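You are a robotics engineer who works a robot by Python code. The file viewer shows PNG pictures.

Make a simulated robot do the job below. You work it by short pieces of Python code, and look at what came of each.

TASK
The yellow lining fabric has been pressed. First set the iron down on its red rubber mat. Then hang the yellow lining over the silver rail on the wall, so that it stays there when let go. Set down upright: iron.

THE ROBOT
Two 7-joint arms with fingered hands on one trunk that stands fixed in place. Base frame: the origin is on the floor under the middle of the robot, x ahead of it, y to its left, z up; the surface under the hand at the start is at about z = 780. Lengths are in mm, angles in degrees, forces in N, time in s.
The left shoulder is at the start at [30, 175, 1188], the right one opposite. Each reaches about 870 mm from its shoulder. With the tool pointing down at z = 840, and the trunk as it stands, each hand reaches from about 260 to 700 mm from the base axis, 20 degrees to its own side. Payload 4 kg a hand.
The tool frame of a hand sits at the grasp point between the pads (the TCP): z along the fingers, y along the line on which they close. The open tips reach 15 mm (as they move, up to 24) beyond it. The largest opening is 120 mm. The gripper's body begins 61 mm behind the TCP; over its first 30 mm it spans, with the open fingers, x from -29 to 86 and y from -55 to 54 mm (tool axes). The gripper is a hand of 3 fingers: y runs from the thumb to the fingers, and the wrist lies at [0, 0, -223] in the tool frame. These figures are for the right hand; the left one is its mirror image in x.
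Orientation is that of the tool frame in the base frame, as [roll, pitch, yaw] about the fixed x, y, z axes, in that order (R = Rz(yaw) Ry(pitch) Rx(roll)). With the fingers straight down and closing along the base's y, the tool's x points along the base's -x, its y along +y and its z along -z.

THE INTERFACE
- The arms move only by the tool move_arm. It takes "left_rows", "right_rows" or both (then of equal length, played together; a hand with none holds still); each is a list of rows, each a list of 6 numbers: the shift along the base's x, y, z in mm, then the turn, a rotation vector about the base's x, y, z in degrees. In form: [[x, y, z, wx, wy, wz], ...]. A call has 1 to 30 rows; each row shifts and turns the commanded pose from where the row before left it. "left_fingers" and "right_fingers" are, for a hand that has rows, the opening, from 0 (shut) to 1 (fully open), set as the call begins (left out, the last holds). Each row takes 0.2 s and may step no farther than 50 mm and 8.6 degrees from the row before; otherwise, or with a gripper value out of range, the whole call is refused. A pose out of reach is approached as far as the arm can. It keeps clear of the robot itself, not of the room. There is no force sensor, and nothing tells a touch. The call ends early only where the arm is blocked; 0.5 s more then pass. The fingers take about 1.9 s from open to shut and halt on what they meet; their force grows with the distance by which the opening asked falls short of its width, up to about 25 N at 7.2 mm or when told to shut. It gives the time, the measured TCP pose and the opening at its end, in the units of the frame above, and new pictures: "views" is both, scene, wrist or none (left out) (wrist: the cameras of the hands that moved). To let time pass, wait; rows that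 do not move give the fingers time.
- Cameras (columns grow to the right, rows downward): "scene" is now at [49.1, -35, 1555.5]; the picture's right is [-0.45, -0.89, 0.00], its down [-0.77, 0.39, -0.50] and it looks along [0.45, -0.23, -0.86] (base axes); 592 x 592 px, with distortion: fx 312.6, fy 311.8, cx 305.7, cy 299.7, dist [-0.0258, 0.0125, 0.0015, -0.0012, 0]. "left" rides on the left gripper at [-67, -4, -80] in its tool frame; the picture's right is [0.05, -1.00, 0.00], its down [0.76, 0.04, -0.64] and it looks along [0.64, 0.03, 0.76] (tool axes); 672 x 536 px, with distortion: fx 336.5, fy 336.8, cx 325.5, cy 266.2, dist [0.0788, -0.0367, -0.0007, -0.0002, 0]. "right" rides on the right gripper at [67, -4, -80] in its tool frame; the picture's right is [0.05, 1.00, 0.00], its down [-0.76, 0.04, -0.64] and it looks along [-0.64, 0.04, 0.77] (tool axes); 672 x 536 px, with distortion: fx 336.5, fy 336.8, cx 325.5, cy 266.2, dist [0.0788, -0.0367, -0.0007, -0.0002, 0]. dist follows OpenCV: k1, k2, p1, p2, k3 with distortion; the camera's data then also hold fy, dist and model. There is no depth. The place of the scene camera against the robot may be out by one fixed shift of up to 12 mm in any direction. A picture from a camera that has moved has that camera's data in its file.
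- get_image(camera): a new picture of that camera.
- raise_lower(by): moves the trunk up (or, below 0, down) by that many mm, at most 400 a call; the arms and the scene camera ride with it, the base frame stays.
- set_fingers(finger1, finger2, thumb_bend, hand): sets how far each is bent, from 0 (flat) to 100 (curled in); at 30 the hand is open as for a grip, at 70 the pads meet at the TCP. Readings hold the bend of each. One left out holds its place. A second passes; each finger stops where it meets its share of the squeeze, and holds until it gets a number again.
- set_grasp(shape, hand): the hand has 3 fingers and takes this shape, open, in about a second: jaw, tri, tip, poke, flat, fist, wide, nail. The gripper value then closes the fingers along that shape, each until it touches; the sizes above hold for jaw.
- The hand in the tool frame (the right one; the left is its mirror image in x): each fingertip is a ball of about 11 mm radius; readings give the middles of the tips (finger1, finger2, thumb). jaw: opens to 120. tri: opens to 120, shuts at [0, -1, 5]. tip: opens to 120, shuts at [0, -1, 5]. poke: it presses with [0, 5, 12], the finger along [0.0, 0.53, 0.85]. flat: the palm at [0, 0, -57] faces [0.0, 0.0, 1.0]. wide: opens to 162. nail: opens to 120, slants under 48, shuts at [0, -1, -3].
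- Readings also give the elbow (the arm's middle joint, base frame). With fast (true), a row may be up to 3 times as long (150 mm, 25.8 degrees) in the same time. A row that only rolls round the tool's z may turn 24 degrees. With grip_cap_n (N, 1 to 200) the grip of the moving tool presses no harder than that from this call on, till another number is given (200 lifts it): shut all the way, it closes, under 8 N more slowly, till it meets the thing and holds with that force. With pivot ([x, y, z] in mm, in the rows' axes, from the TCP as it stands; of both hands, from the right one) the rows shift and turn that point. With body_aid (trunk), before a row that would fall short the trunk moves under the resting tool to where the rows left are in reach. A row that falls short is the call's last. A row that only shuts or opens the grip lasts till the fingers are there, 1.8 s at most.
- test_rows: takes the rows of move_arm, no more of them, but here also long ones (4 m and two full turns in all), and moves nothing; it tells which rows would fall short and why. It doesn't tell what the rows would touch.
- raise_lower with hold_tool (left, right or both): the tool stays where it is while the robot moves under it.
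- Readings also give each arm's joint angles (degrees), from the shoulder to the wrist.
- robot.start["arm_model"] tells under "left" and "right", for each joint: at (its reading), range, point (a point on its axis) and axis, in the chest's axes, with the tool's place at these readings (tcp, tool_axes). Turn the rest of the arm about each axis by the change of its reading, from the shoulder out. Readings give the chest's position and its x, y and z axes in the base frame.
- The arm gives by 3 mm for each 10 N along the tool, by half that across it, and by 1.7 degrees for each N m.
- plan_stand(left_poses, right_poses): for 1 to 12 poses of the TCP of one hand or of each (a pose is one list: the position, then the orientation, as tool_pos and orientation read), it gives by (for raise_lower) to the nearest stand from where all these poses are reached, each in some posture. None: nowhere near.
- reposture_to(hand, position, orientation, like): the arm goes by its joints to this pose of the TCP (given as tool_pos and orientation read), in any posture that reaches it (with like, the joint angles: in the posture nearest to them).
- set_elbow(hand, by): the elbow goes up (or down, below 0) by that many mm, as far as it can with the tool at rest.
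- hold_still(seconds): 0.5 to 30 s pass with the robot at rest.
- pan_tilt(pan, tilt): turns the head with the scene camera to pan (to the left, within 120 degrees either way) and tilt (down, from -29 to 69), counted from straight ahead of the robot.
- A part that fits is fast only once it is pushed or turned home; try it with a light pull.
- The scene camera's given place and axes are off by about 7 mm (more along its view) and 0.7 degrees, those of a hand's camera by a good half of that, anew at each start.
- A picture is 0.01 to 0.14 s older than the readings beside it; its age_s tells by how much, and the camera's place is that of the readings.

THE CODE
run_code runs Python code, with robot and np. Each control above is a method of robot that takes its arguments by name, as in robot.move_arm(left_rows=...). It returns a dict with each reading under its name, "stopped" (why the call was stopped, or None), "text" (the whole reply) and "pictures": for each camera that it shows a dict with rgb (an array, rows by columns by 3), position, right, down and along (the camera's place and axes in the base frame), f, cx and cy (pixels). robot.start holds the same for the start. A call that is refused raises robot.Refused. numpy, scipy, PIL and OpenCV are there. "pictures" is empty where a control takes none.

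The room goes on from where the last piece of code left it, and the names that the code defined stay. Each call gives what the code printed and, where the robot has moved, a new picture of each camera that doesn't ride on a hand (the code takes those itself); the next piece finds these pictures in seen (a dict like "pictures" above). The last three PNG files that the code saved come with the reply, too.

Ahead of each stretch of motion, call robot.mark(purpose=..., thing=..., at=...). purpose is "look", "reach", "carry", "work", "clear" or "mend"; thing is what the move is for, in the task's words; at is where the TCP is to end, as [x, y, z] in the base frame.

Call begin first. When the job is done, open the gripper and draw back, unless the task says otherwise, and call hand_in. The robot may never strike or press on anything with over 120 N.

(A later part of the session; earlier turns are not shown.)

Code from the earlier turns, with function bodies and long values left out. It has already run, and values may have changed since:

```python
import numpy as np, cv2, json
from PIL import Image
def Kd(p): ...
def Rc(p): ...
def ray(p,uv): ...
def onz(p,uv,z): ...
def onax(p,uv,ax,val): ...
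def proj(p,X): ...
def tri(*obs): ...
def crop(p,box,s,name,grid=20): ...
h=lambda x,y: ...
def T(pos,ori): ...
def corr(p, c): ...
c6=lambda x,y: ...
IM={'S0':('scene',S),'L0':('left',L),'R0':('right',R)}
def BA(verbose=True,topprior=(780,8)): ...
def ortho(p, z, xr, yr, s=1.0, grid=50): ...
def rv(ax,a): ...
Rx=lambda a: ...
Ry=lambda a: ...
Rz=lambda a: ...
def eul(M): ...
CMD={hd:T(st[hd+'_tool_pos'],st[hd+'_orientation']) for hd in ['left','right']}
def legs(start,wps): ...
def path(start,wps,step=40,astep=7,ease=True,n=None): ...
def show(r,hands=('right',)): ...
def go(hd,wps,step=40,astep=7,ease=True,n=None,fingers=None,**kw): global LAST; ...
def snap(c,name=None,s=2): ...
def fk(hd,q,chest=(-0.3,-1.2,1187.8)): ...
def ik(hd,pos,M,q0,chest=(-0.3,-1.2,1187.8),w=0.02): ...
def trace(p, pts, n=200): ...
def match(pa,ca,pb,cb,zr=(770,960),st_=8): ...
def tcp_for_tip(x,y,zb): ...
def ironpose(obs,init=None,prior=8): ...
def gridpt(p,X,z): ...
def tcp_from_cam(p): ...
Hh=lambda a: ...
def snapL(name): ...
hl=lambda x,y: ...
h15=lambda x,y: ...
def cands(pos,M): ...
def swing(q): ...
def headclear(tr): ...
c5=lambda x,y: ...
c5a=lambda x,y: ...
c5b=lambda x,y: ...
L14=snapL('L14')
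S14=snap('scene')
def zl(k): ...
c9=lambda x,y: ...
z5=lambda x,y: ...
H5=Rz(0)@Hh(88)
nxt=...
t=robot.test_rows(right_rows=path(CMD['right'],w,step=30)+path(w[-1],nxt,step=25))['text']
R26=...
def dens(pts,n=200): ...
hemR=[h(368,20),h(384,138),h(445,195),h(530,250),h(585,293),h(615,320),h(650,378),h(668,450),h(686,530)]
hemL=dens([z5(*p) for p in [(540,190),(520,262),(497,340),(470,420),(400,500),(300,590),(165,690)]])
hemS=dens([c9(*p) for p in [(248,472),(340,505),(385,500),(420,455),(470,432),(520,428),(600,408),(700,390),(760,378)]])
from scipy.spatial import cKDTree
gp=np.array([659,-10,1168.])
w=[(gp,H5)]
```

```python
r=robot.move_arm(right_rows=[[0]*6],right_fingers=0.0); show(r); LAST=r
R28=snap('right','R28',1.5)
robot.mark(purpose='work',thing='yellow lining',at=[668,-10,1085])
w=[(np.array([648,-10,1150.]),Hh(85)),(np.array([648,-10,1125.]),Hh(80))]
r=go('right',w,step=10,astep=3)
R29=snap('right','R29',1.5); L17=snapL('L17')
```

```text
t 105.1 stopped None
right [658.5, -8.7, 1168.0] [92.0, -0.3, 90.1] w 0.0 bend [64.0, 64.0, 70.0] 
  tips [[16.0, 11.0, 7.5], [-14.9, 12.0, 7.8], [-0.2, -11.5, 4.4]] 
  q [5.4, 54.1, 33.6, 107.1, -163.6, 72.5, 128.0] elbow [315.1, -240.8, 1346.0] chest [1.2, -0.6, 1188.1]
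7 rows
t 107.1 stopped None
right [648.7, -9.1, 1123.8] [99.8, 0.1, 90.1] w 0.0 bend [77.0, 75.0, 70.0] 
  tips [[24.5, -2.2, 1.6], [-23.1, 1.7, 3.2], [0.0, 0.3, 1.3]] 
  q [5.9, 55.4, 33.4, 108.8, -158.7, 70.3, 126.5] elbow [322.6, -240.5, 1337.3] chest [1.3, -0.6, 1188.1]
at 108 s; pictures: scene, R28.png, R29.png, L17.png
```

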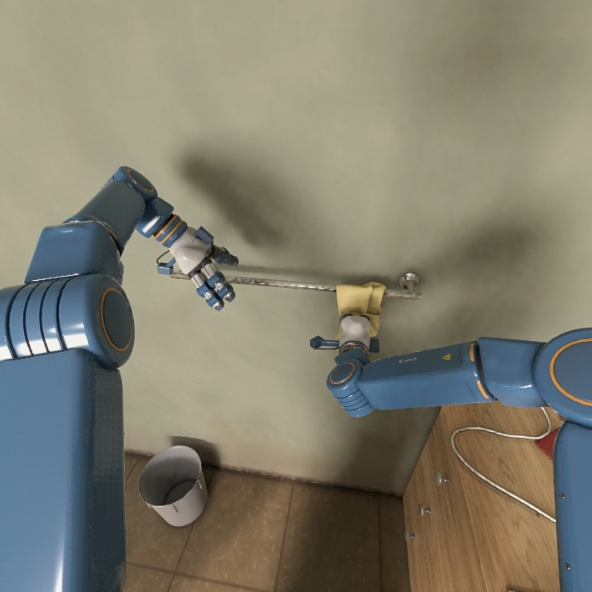

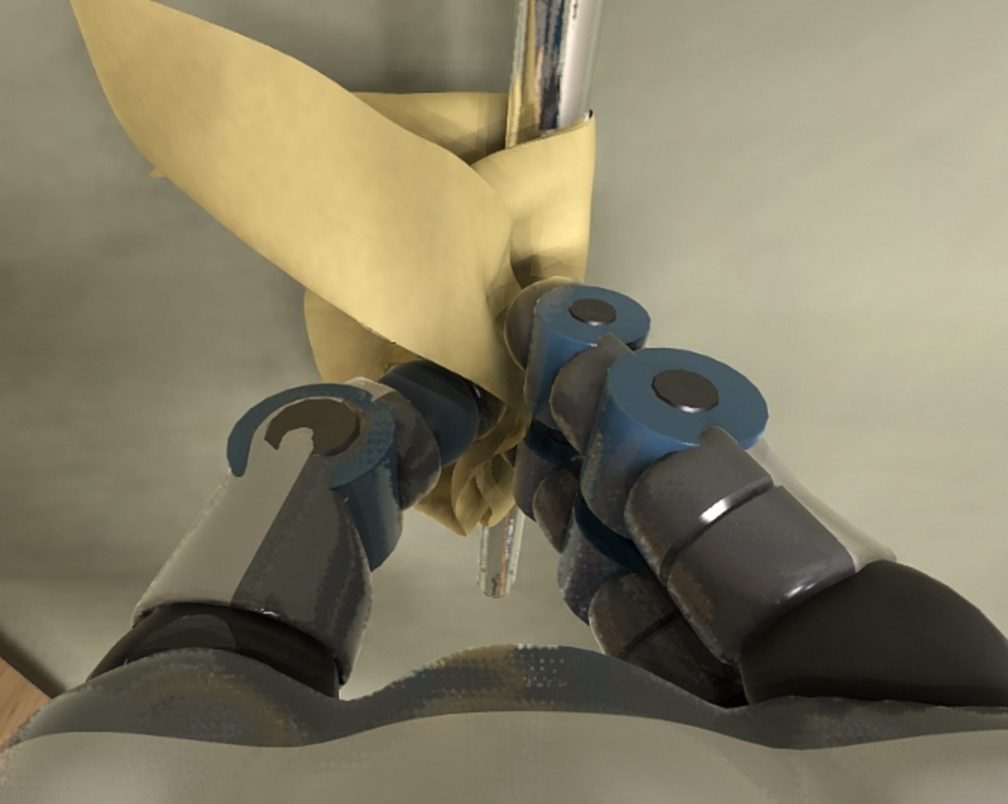

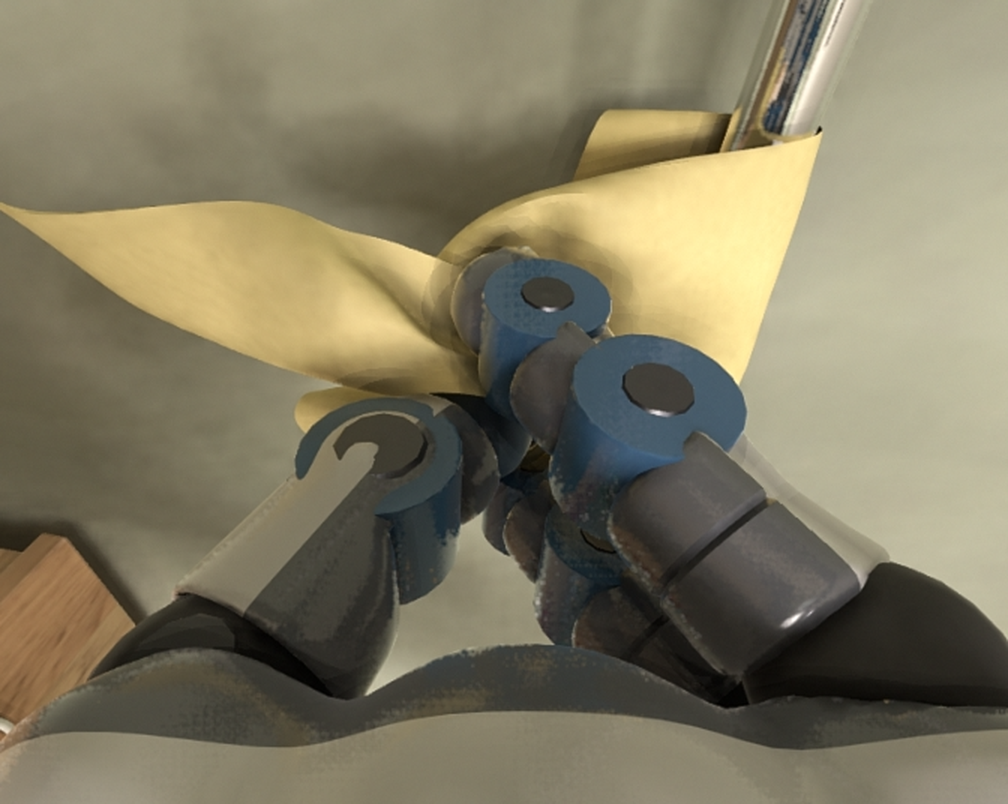

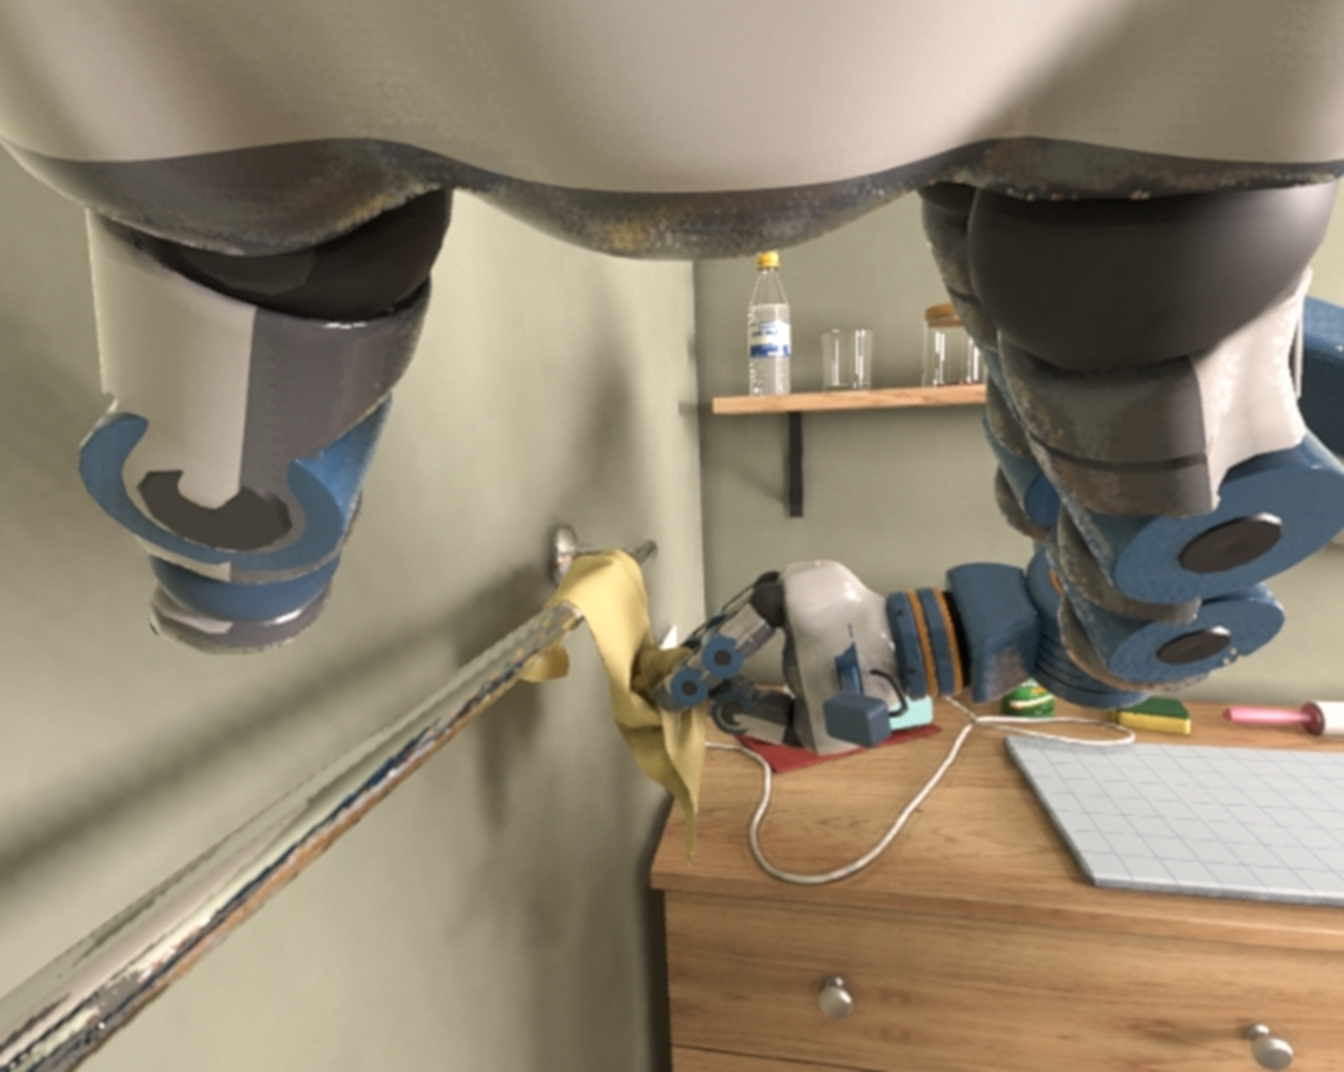

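```python
S16=snap('scene'); crop(S16,(300,260,420,360),9,'a.png',10)
L17=snapL('L17'); im=Image.fromarray(IM['L17'][1]['rgb'][::-1,::-1][255:445,235:395]); im.resize((im.width*6,im.height*6),Image.BICUBIC).save('b.png')
R29=snap('right','R29',1.5)
print('corner',tri((L17,hl(692,861)),(R29,h15(-2,203))))
print('tail near',tri((L17,hl(523,680)),(R29,h15(606,111))))
```

```text
corner (array([ 645.7,   18.7, 1026.9]), [2.6, 2.6])
tail near (array([ 730.2,   31.4, 1138.4]), [3.5, 3.5])
at 108 s; pictures: L17.png, b.png, R29.png
```

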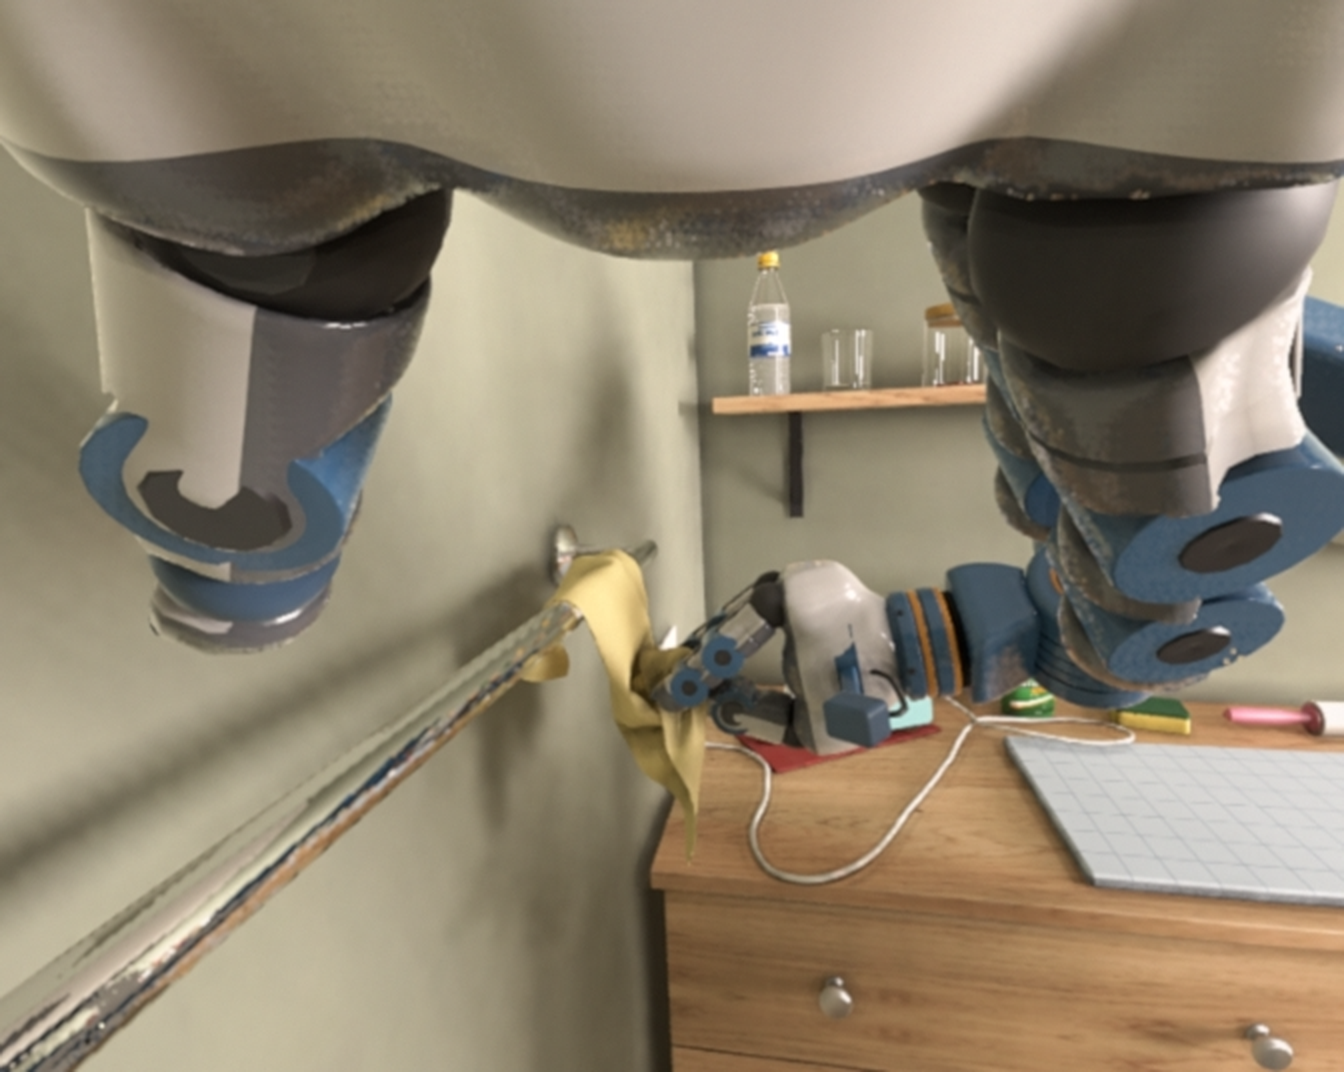

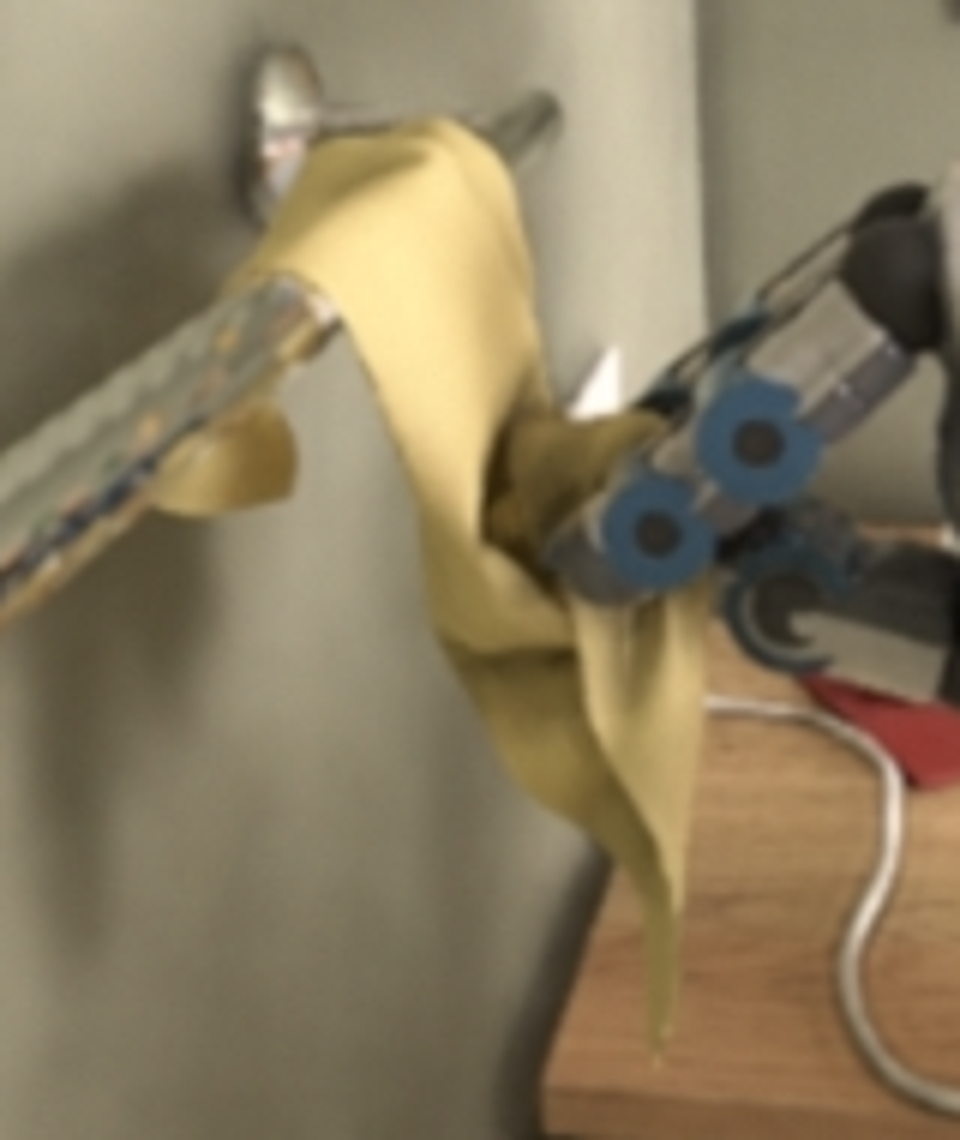

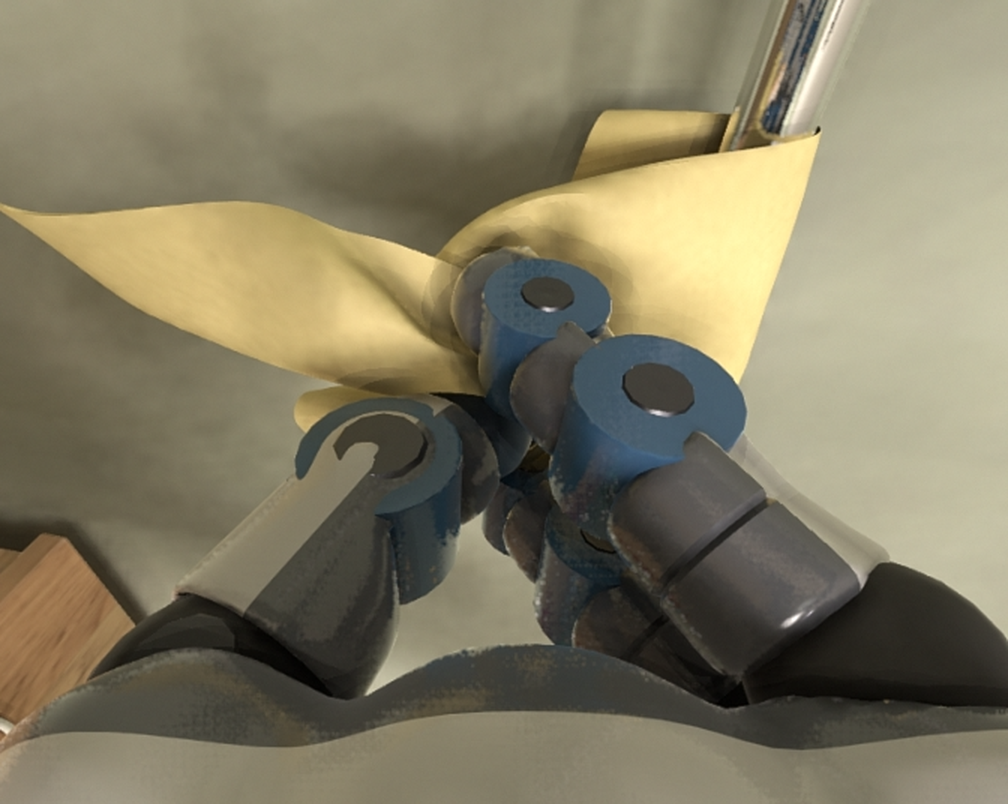

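```python
crop(S16,(300,260,420,360),9,'a.png',10)
```

```text
at 108 s; pictures: a.png
```

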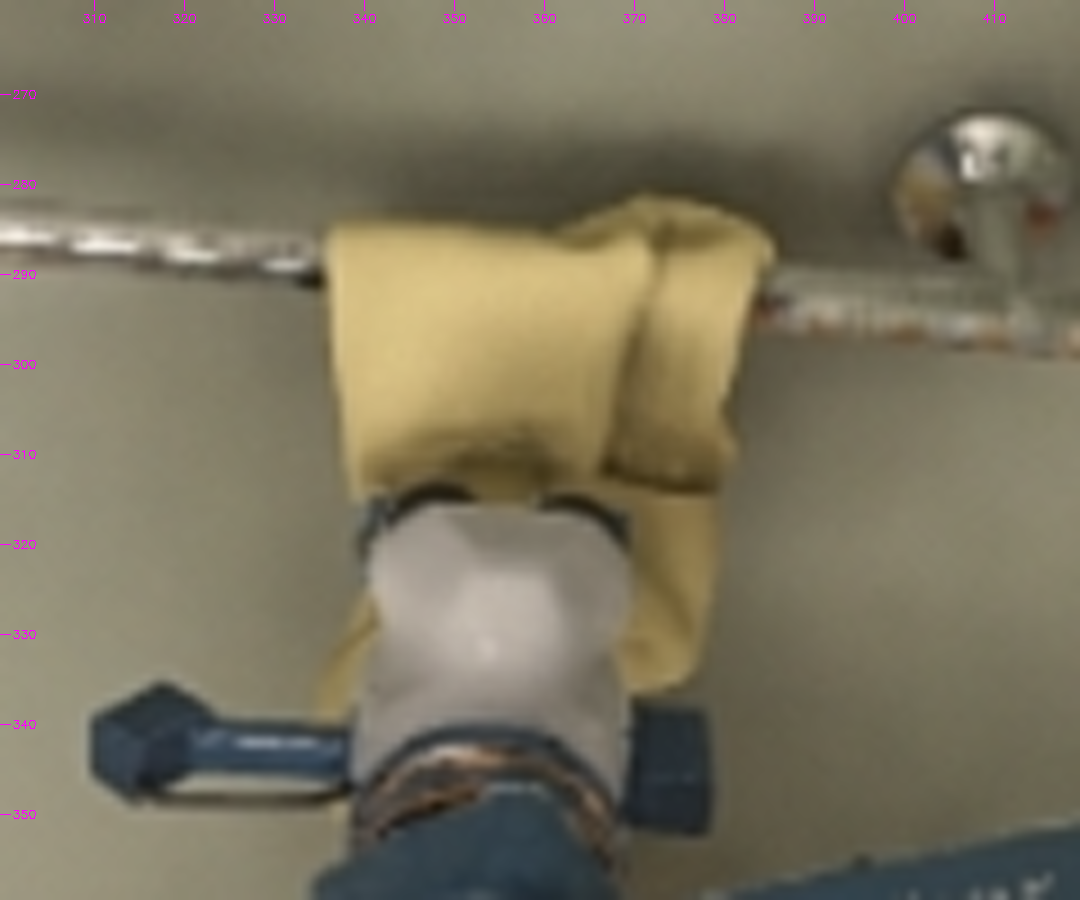

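```python
H6=Rz(10)@Hh(60)
w=[(np.array([642,-10,1175.]),Hh(76)),(np.array([652,-10,1235.]),Hh(70)),(np.array([695,-10,1278.]),Rz(6)@Hh(64)),(np.array([734,-10,1290.]),H6)]
t=robot.test_rows(right_rows=path(CMD['right'],w,step=18,astep=4))['text']; print(t)
if t.startswith('every'):
    robot.mark(purpose='mend',thing='yellow lining',at=[734,-10,1290])
    r=go('right',w,step=18,astep=4)
    L18=snapL('L18'); S17=snap('scene'); crop(S17,(290,200,430,340),7,'a.png',10); R30=snap('right','R30',1.5)
```

```text
every row is in reach
right fingertips at the last pose, as now bent (base frame): [[730.0, 14.0, 1287.0], [741.0, -32.0, 1290.0], [735.0, -10.0, 1289.0]]
14 rows
t 110.9 stopped None
right [733.1, -10.0, 1288.5] [120.1, -0.2, 99.8] w 0.0 bend [77.0, 75.0, 70.0] 
  tips [[24.5, -2.2, 1.6], [-23.0, 1.2, 2.8], [0.0, 0.3, 1.3]] 
  q [1.3, 47.9, 42.9, 68.0, -90.3, 41.4, 52.8] elbow [296.0, -230.0, 1385.9] chest [1.3, -0.4, 1188.1]
at 113 s; pictures: scene, L18.png, a.png, R30.png
```

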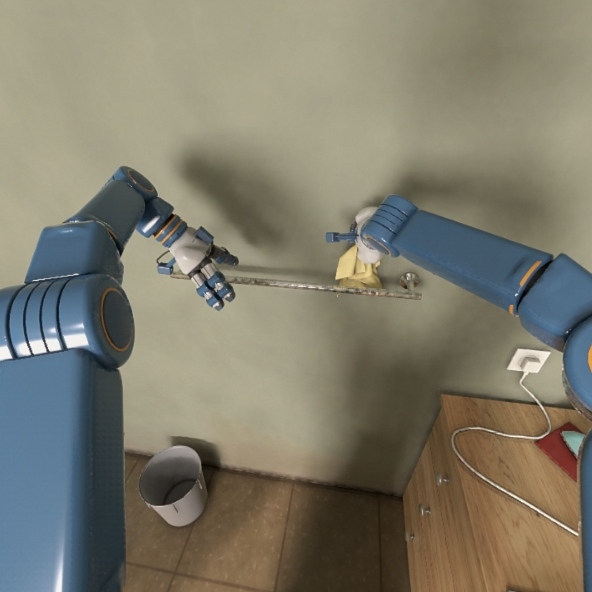

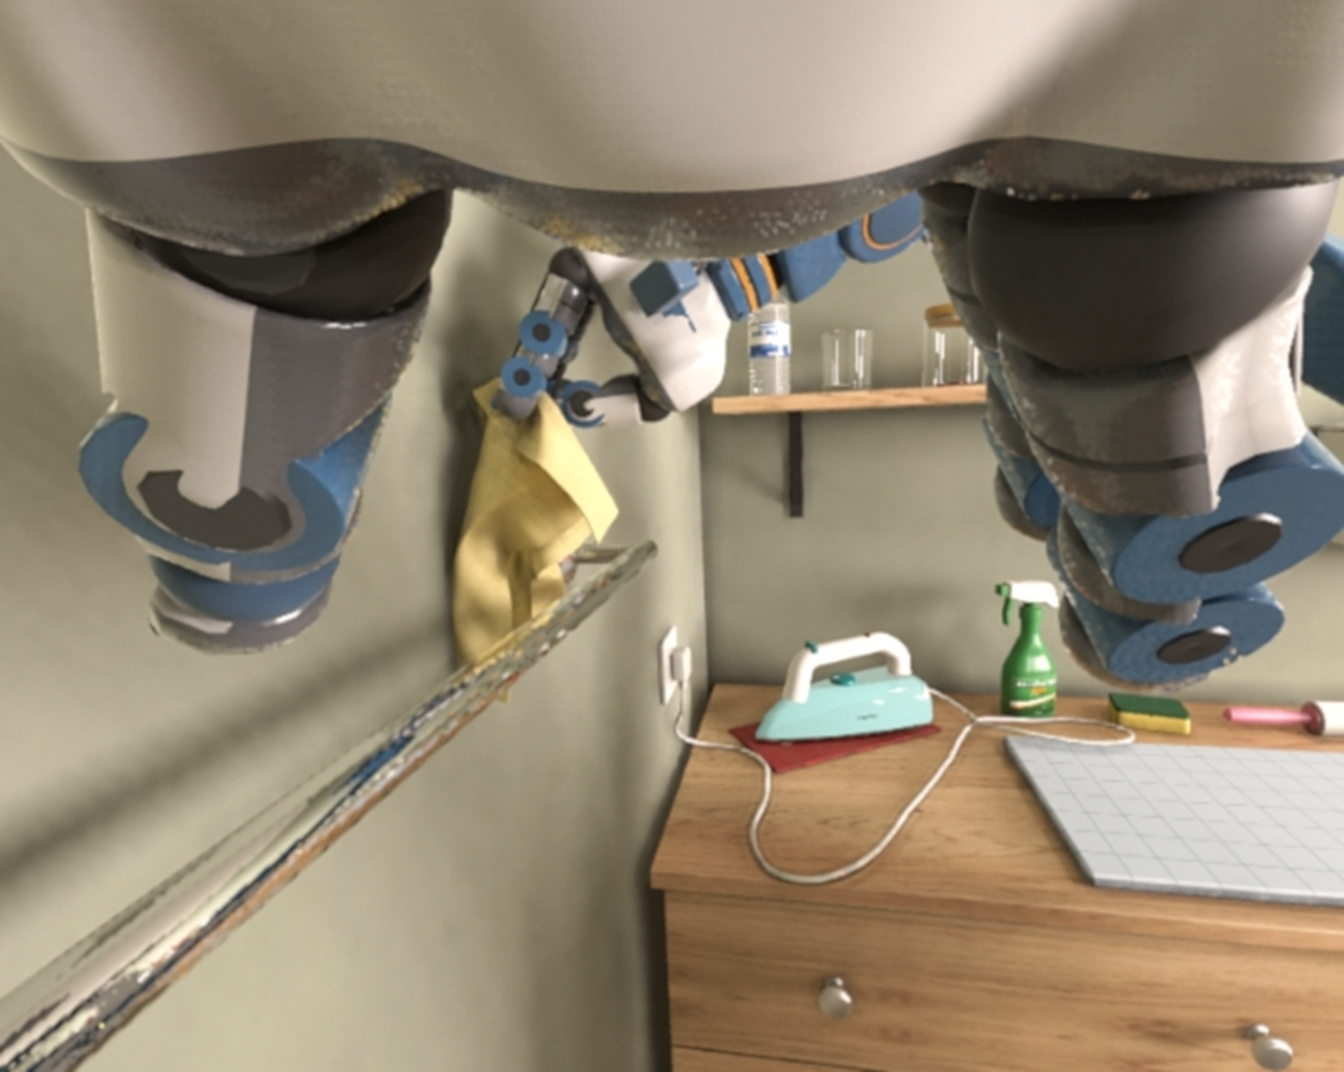

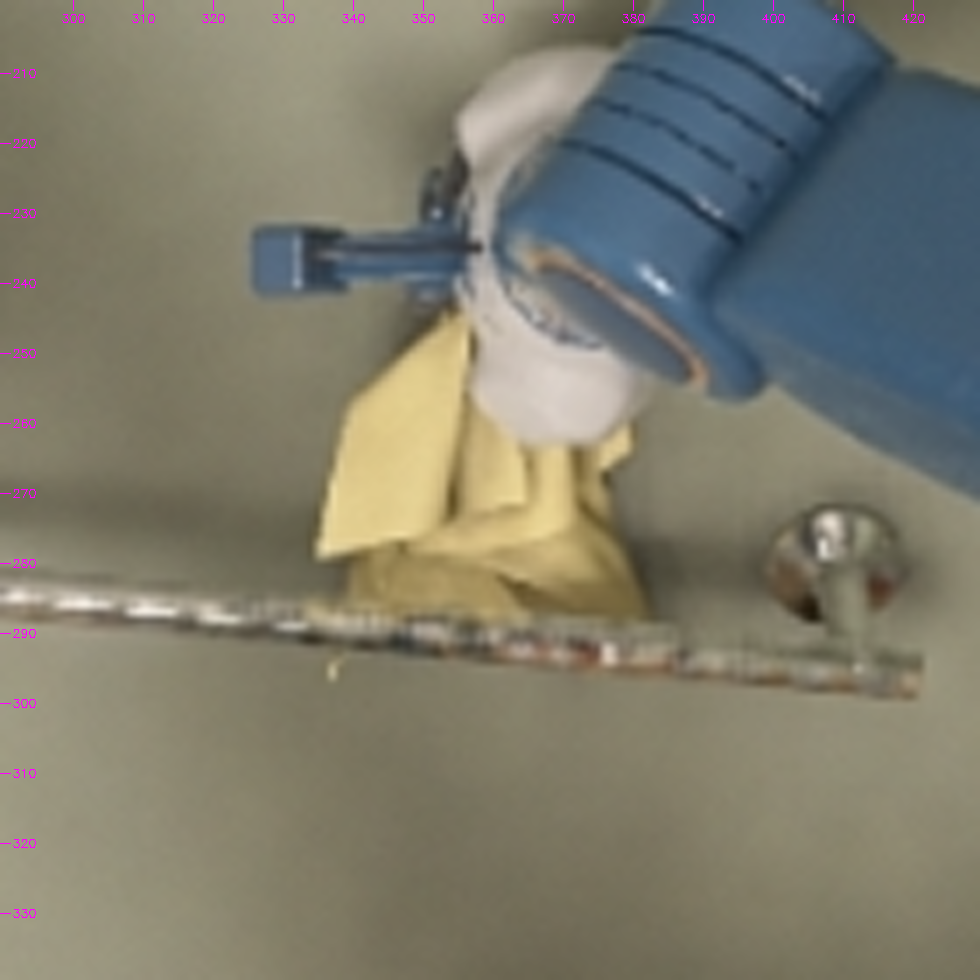

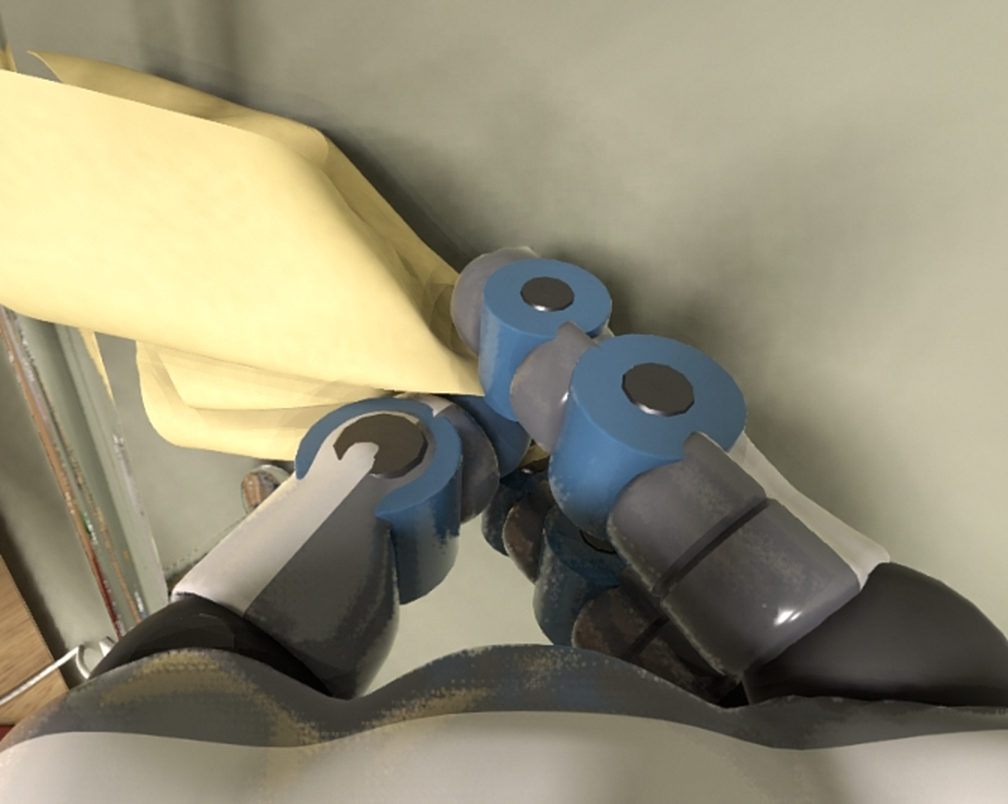

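```python
H7=Rz(6)@Hh(46)
w=[(np.array([734,-10,1250.]),Rz(8)@Hh(52)),(np.array([728,-10,1219.]),H7),(np.array([702,-10,1211.]),H7)]
t=robot.test_rows(right_rows=path(CMD['right'],w,step=13,astep=4))['text']; print(t)
if t.startswith('every'):
    robot.mark(purpose='carry',thing='yellow lining',at=[672,-10,1195])
    r=go('right',w,step=13,astep=4)
    L19=snapL('L19'); S18=snap('scene'); crop(S18,(290,230,430,370),7,'a.png',10); R31=snap('right','R31',1.5)
```

```text
every row is in reach
right fingertips at the last pose, as now bent (base frame): [[699.0, 14.0, 1208.0], [707.0, -33.0, 1209.0], [703.0, -10.0, 1210.0]]
10 rows
t 115.7 stopped None
right [701.4, -9.6, 1210.2] [133.8, 0.2, 96.0] w 0.0 bend [77.0, 75.0, 70.0] 
  tips [[24.5, -2.2, 1.6], [-23.0, 1.2, 2.8], [0.0, 0.3, 1.3]] 
  q [1.3, 50.3, 41.9, 71.8, -84.2, 50.6, 53.7] elbow [302.2, -224.4, 1375.4] chest [1.2, -0.6, 1188.4]
at 117 s; pictures: scene, L19.png, a.png, R31.png
```

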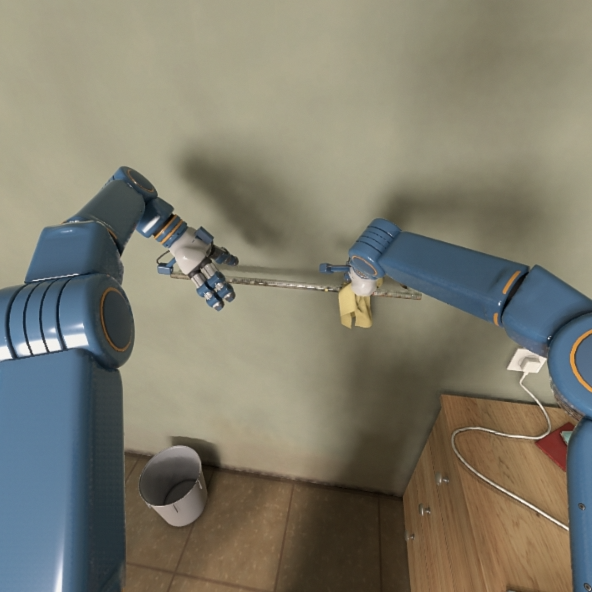

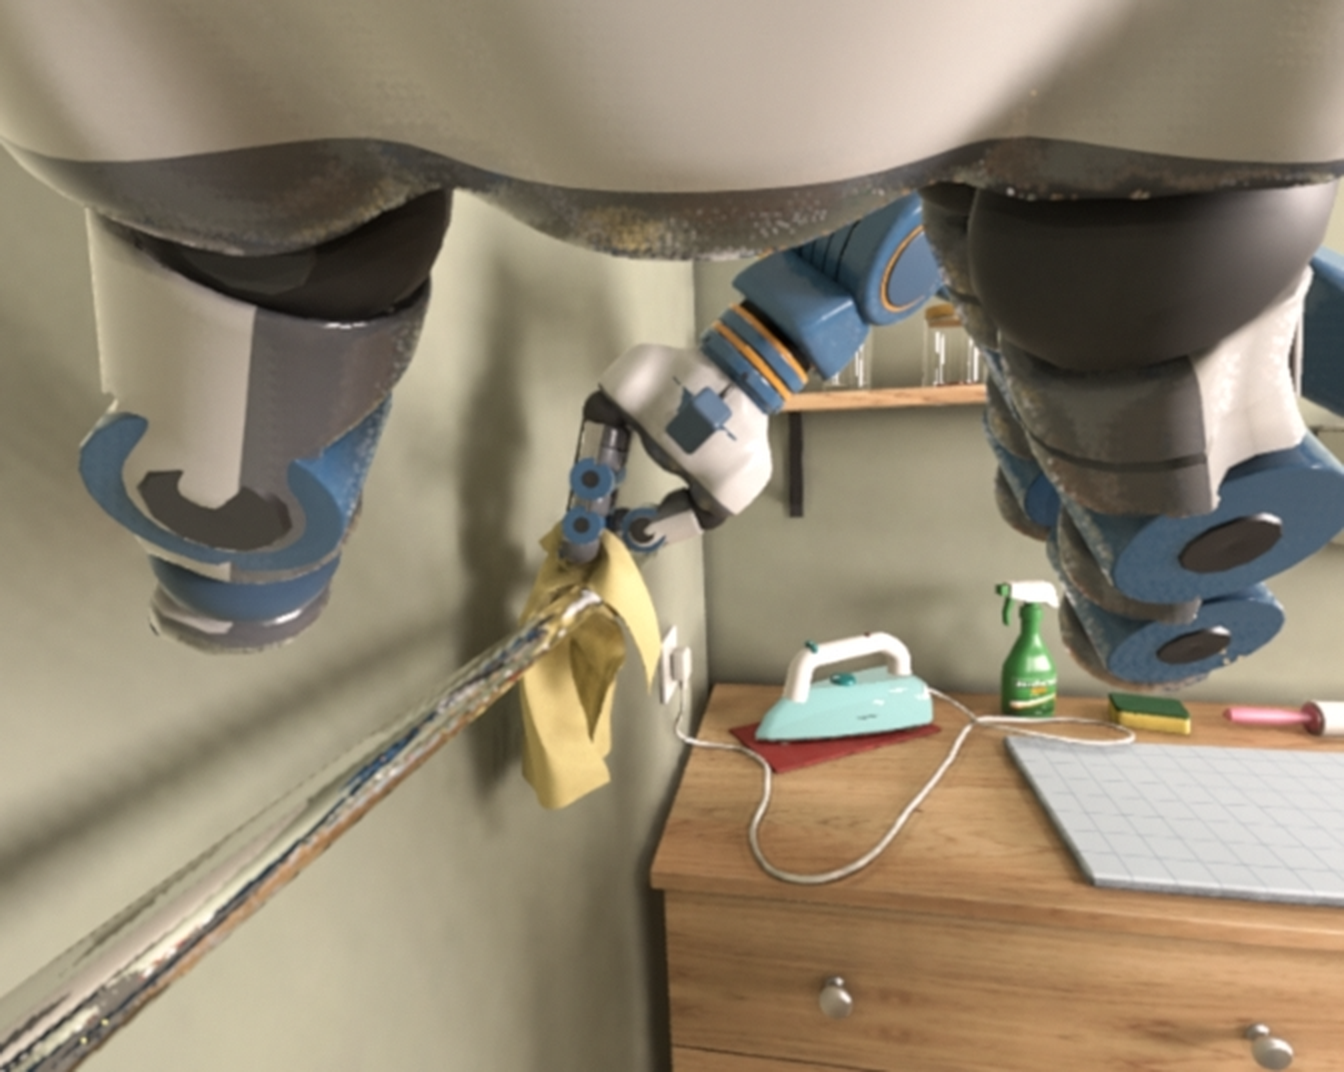

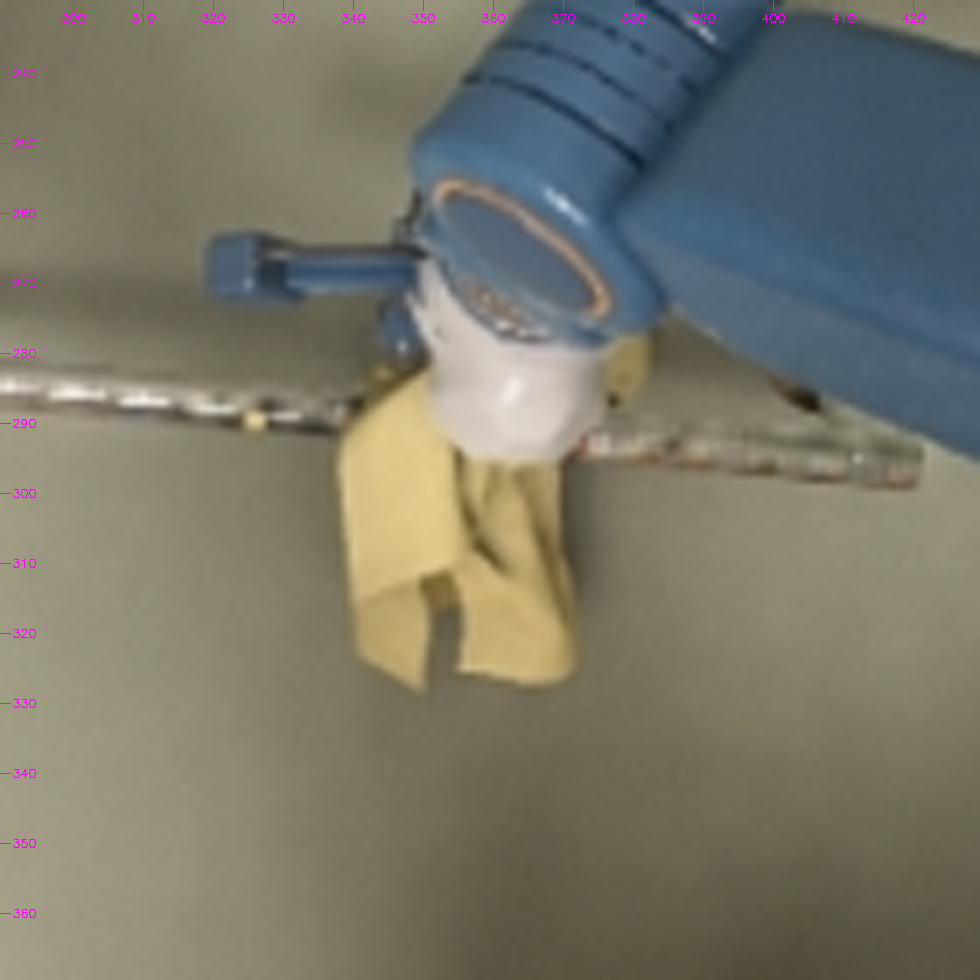

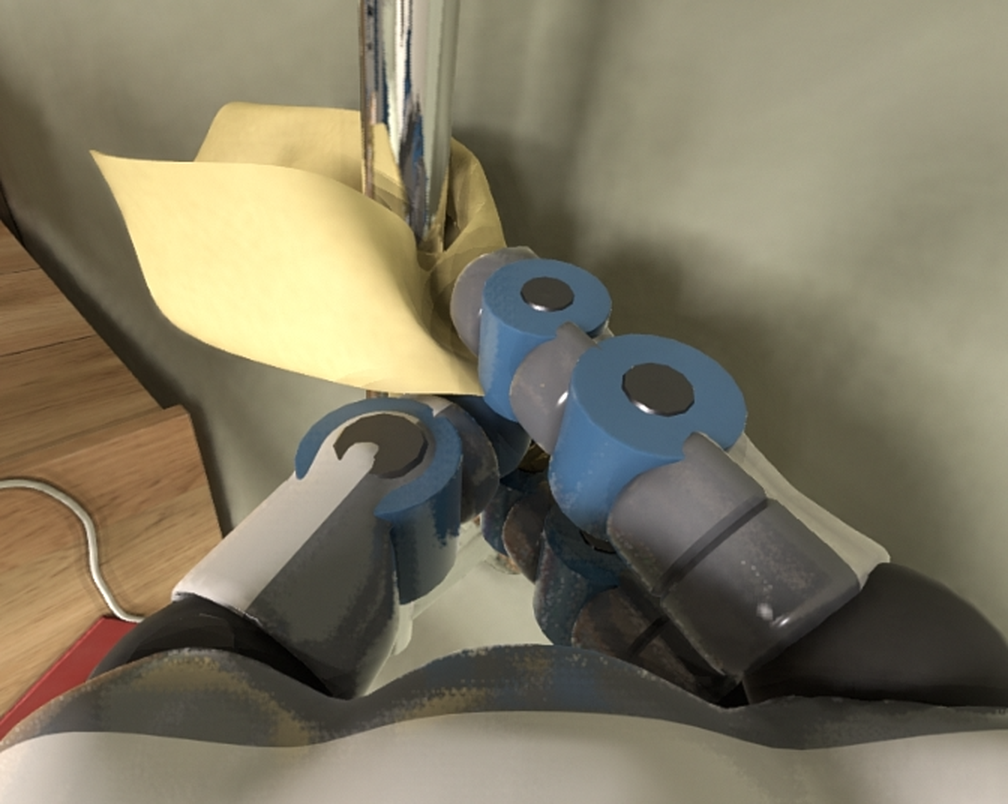

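```python
H8=Rz(4)@Hh(56)
w=[(np.array([675,-10,1205.]),Rz(5)@Hh(48)),(np.array([656,-10,1187.]),Rz(4)@Hh(52)),(np.array([649,-10,1163.]),H8)]
t=robot.test_rows(right_rows=path(CMD['right'],w,step=11,astep=4))['text']; print(t)
if t.startswith('every'):
    robot.mark(purpose='carry',thing='yellow lining',at=[649,-10,1163])
    r=go('right',w,step=11,astep=4)
    L20=snapL('L20'); S19=snap('scene'); crop(S19,(290,230,430,370),7,'a.png',10); R32=snap('right','R32',1.5)
```

```text
every row is in reach
right fingertips at the last pose, as now bent (base frame): [[647.0, 14.0, 1160.0], [653.0, -33.0, 1162.0], [650.0, -10.0, 1162.0]]
10 rows
t 119.7 stopped None
right [648.4, -11.3, 1163.7] [123.9, -0.1, 93.9] w 0.0 bend [77.0, 75.0, 70.0] 
  tips [[24.5, -2.2, 1.6], [-23.0, 1.2, 2.8], [0.0, 0.3, 1.3]] 
  q [4.1, 43.6, 36.9, 99.1, -114.5, 45.5, 93.8] elbow [280.3, -247.9, 1397.9] chest [1.2, -0.5, 1188.6]
at 121 s; pictures: scene, L20.png, a.png, R32.png
```

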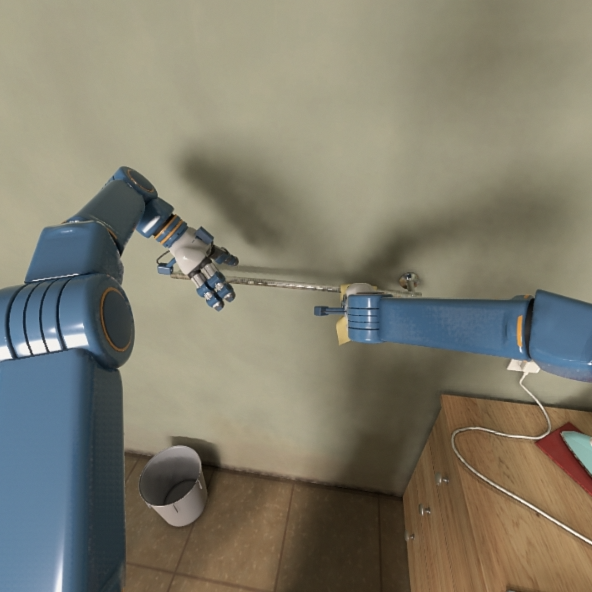

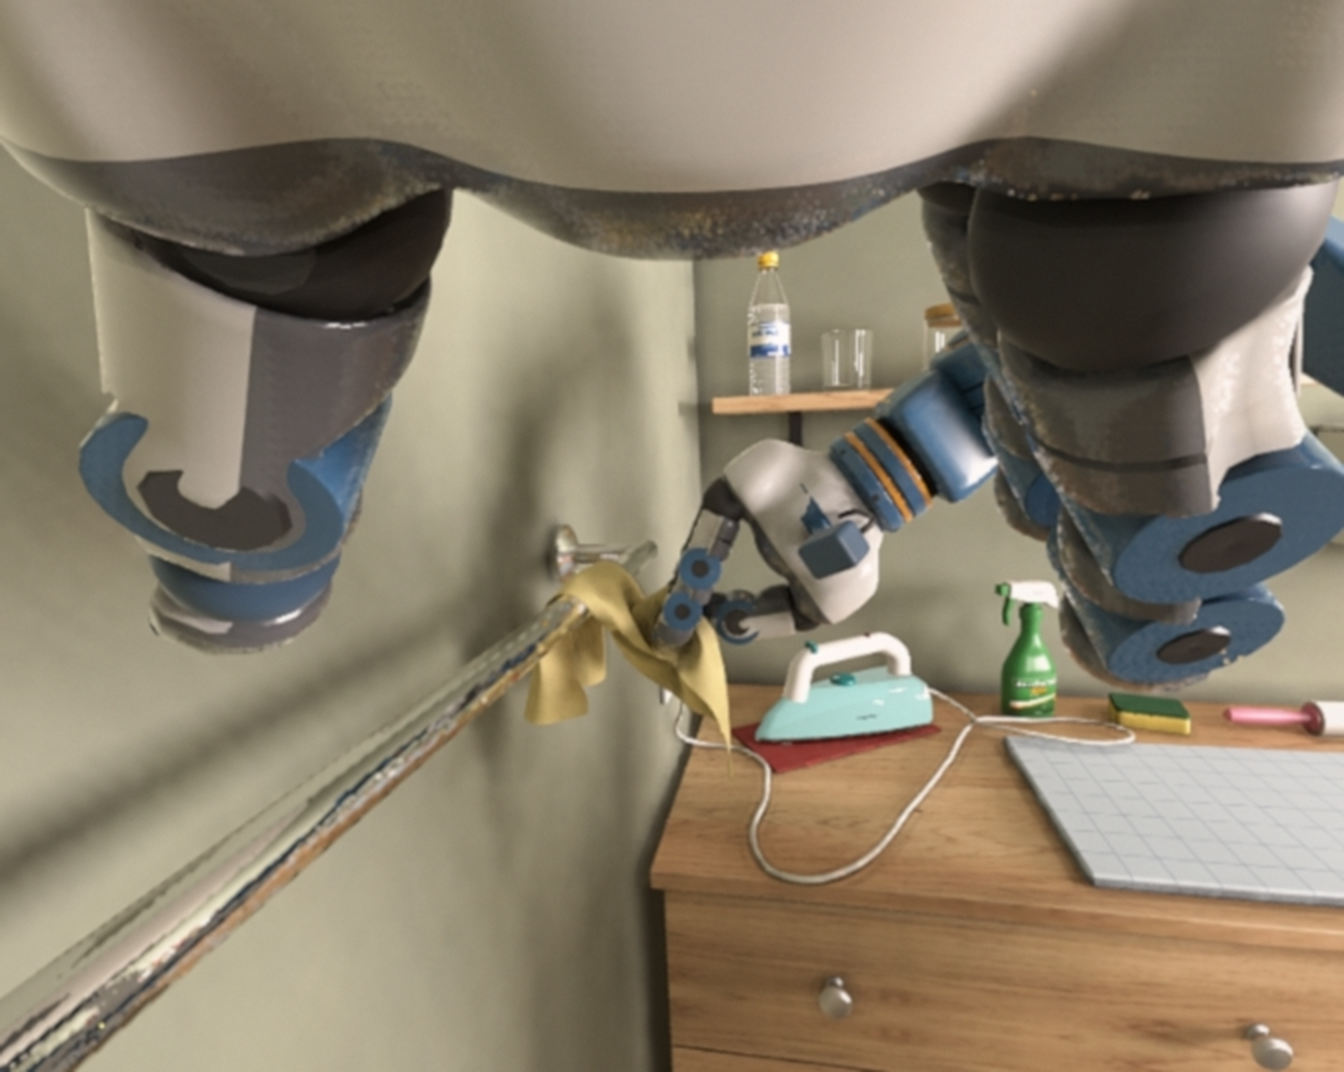

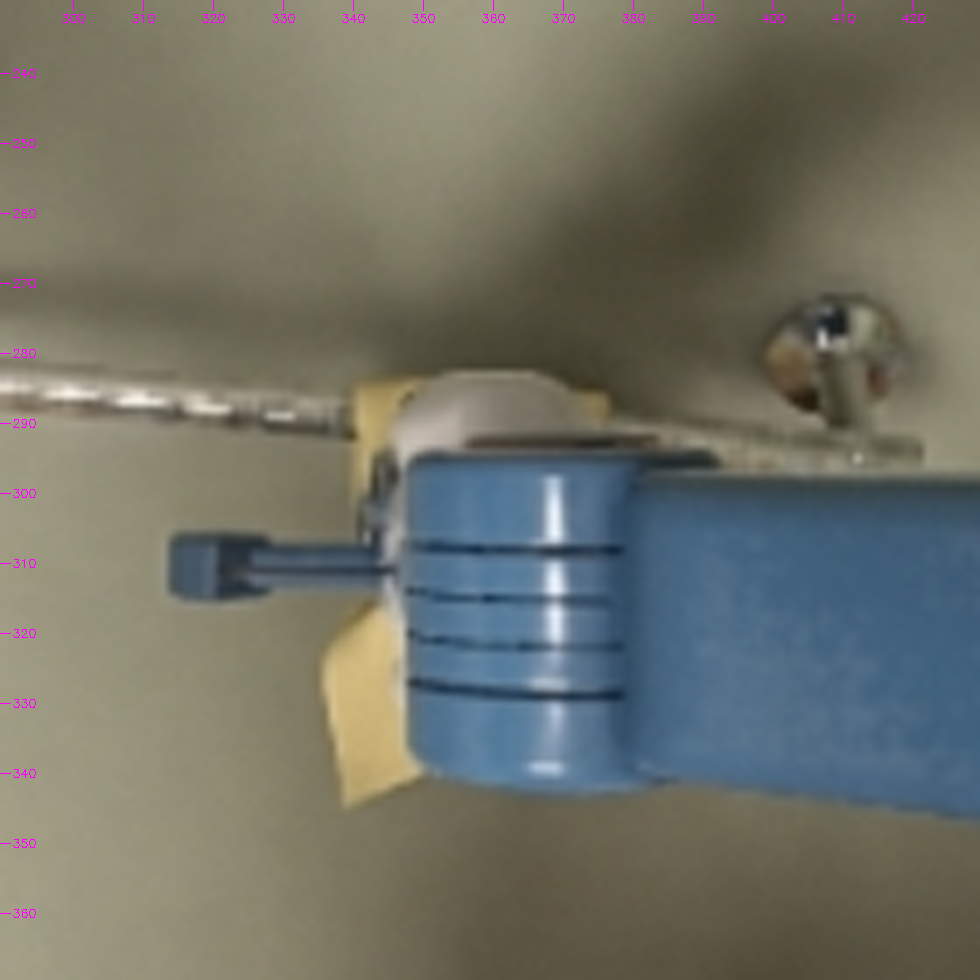

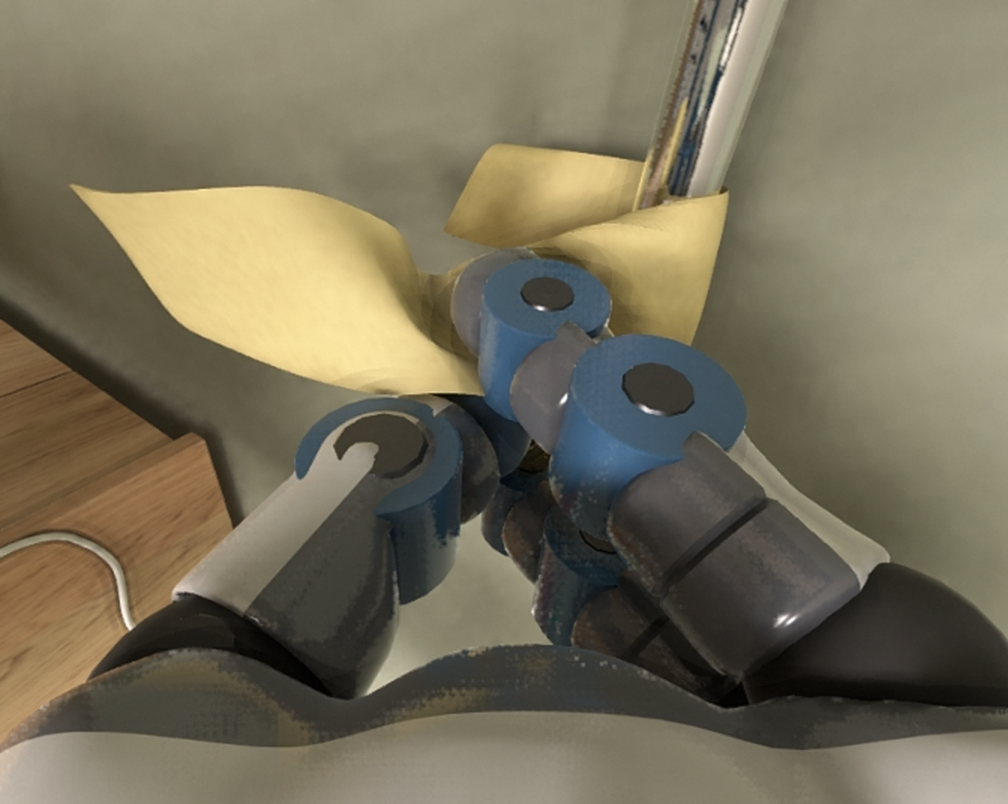

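```python
w=[(np.array([660,-10,1180.]),Rz(4)@Hh(54)),(np.array([673,-10,1192.]),Rz(4)@Hh(52))]
robot.mark(purpose='carry',thing='yellow lining',at=[673,-10,1192])
r=go('right',w,step=10,astep=4)
L21=snapL('L21'); R33=snap('right','R33',1.5)
def zl(k): 
    im=Image.fromarray(IM[k][1]['rgb'][::-1,::-1][255:415,240:380]); return np.array(im.resize((im.width*4,im.height*4),Image.BICUBIC))
Image.fromarray(np.hstack([zl('L19'),zl('L20'),zl('L21')])).save('b.png')
```

```text
6 rows
t 122.5 stopped None
right [671.8, -10.0, 1191.5] [127.6, 0.2, 94.1] w 0.0 bend [77.0, 75.0, 70.0] 
  tips [[24.5, -2.2, 1.6], [-23.0, 1.2, 2.8], [0.0, 0.3, 1.3]] 
  q [2.3, 44.8, 37.8, 88.3, -99.5, 45.3, 76.6] elbow [283.7, -238.1, 1395.2] chest [1.1, -0.6, 1188.6]
at 124 s; pictures: scene, L21.png, R33.png, b.png
```

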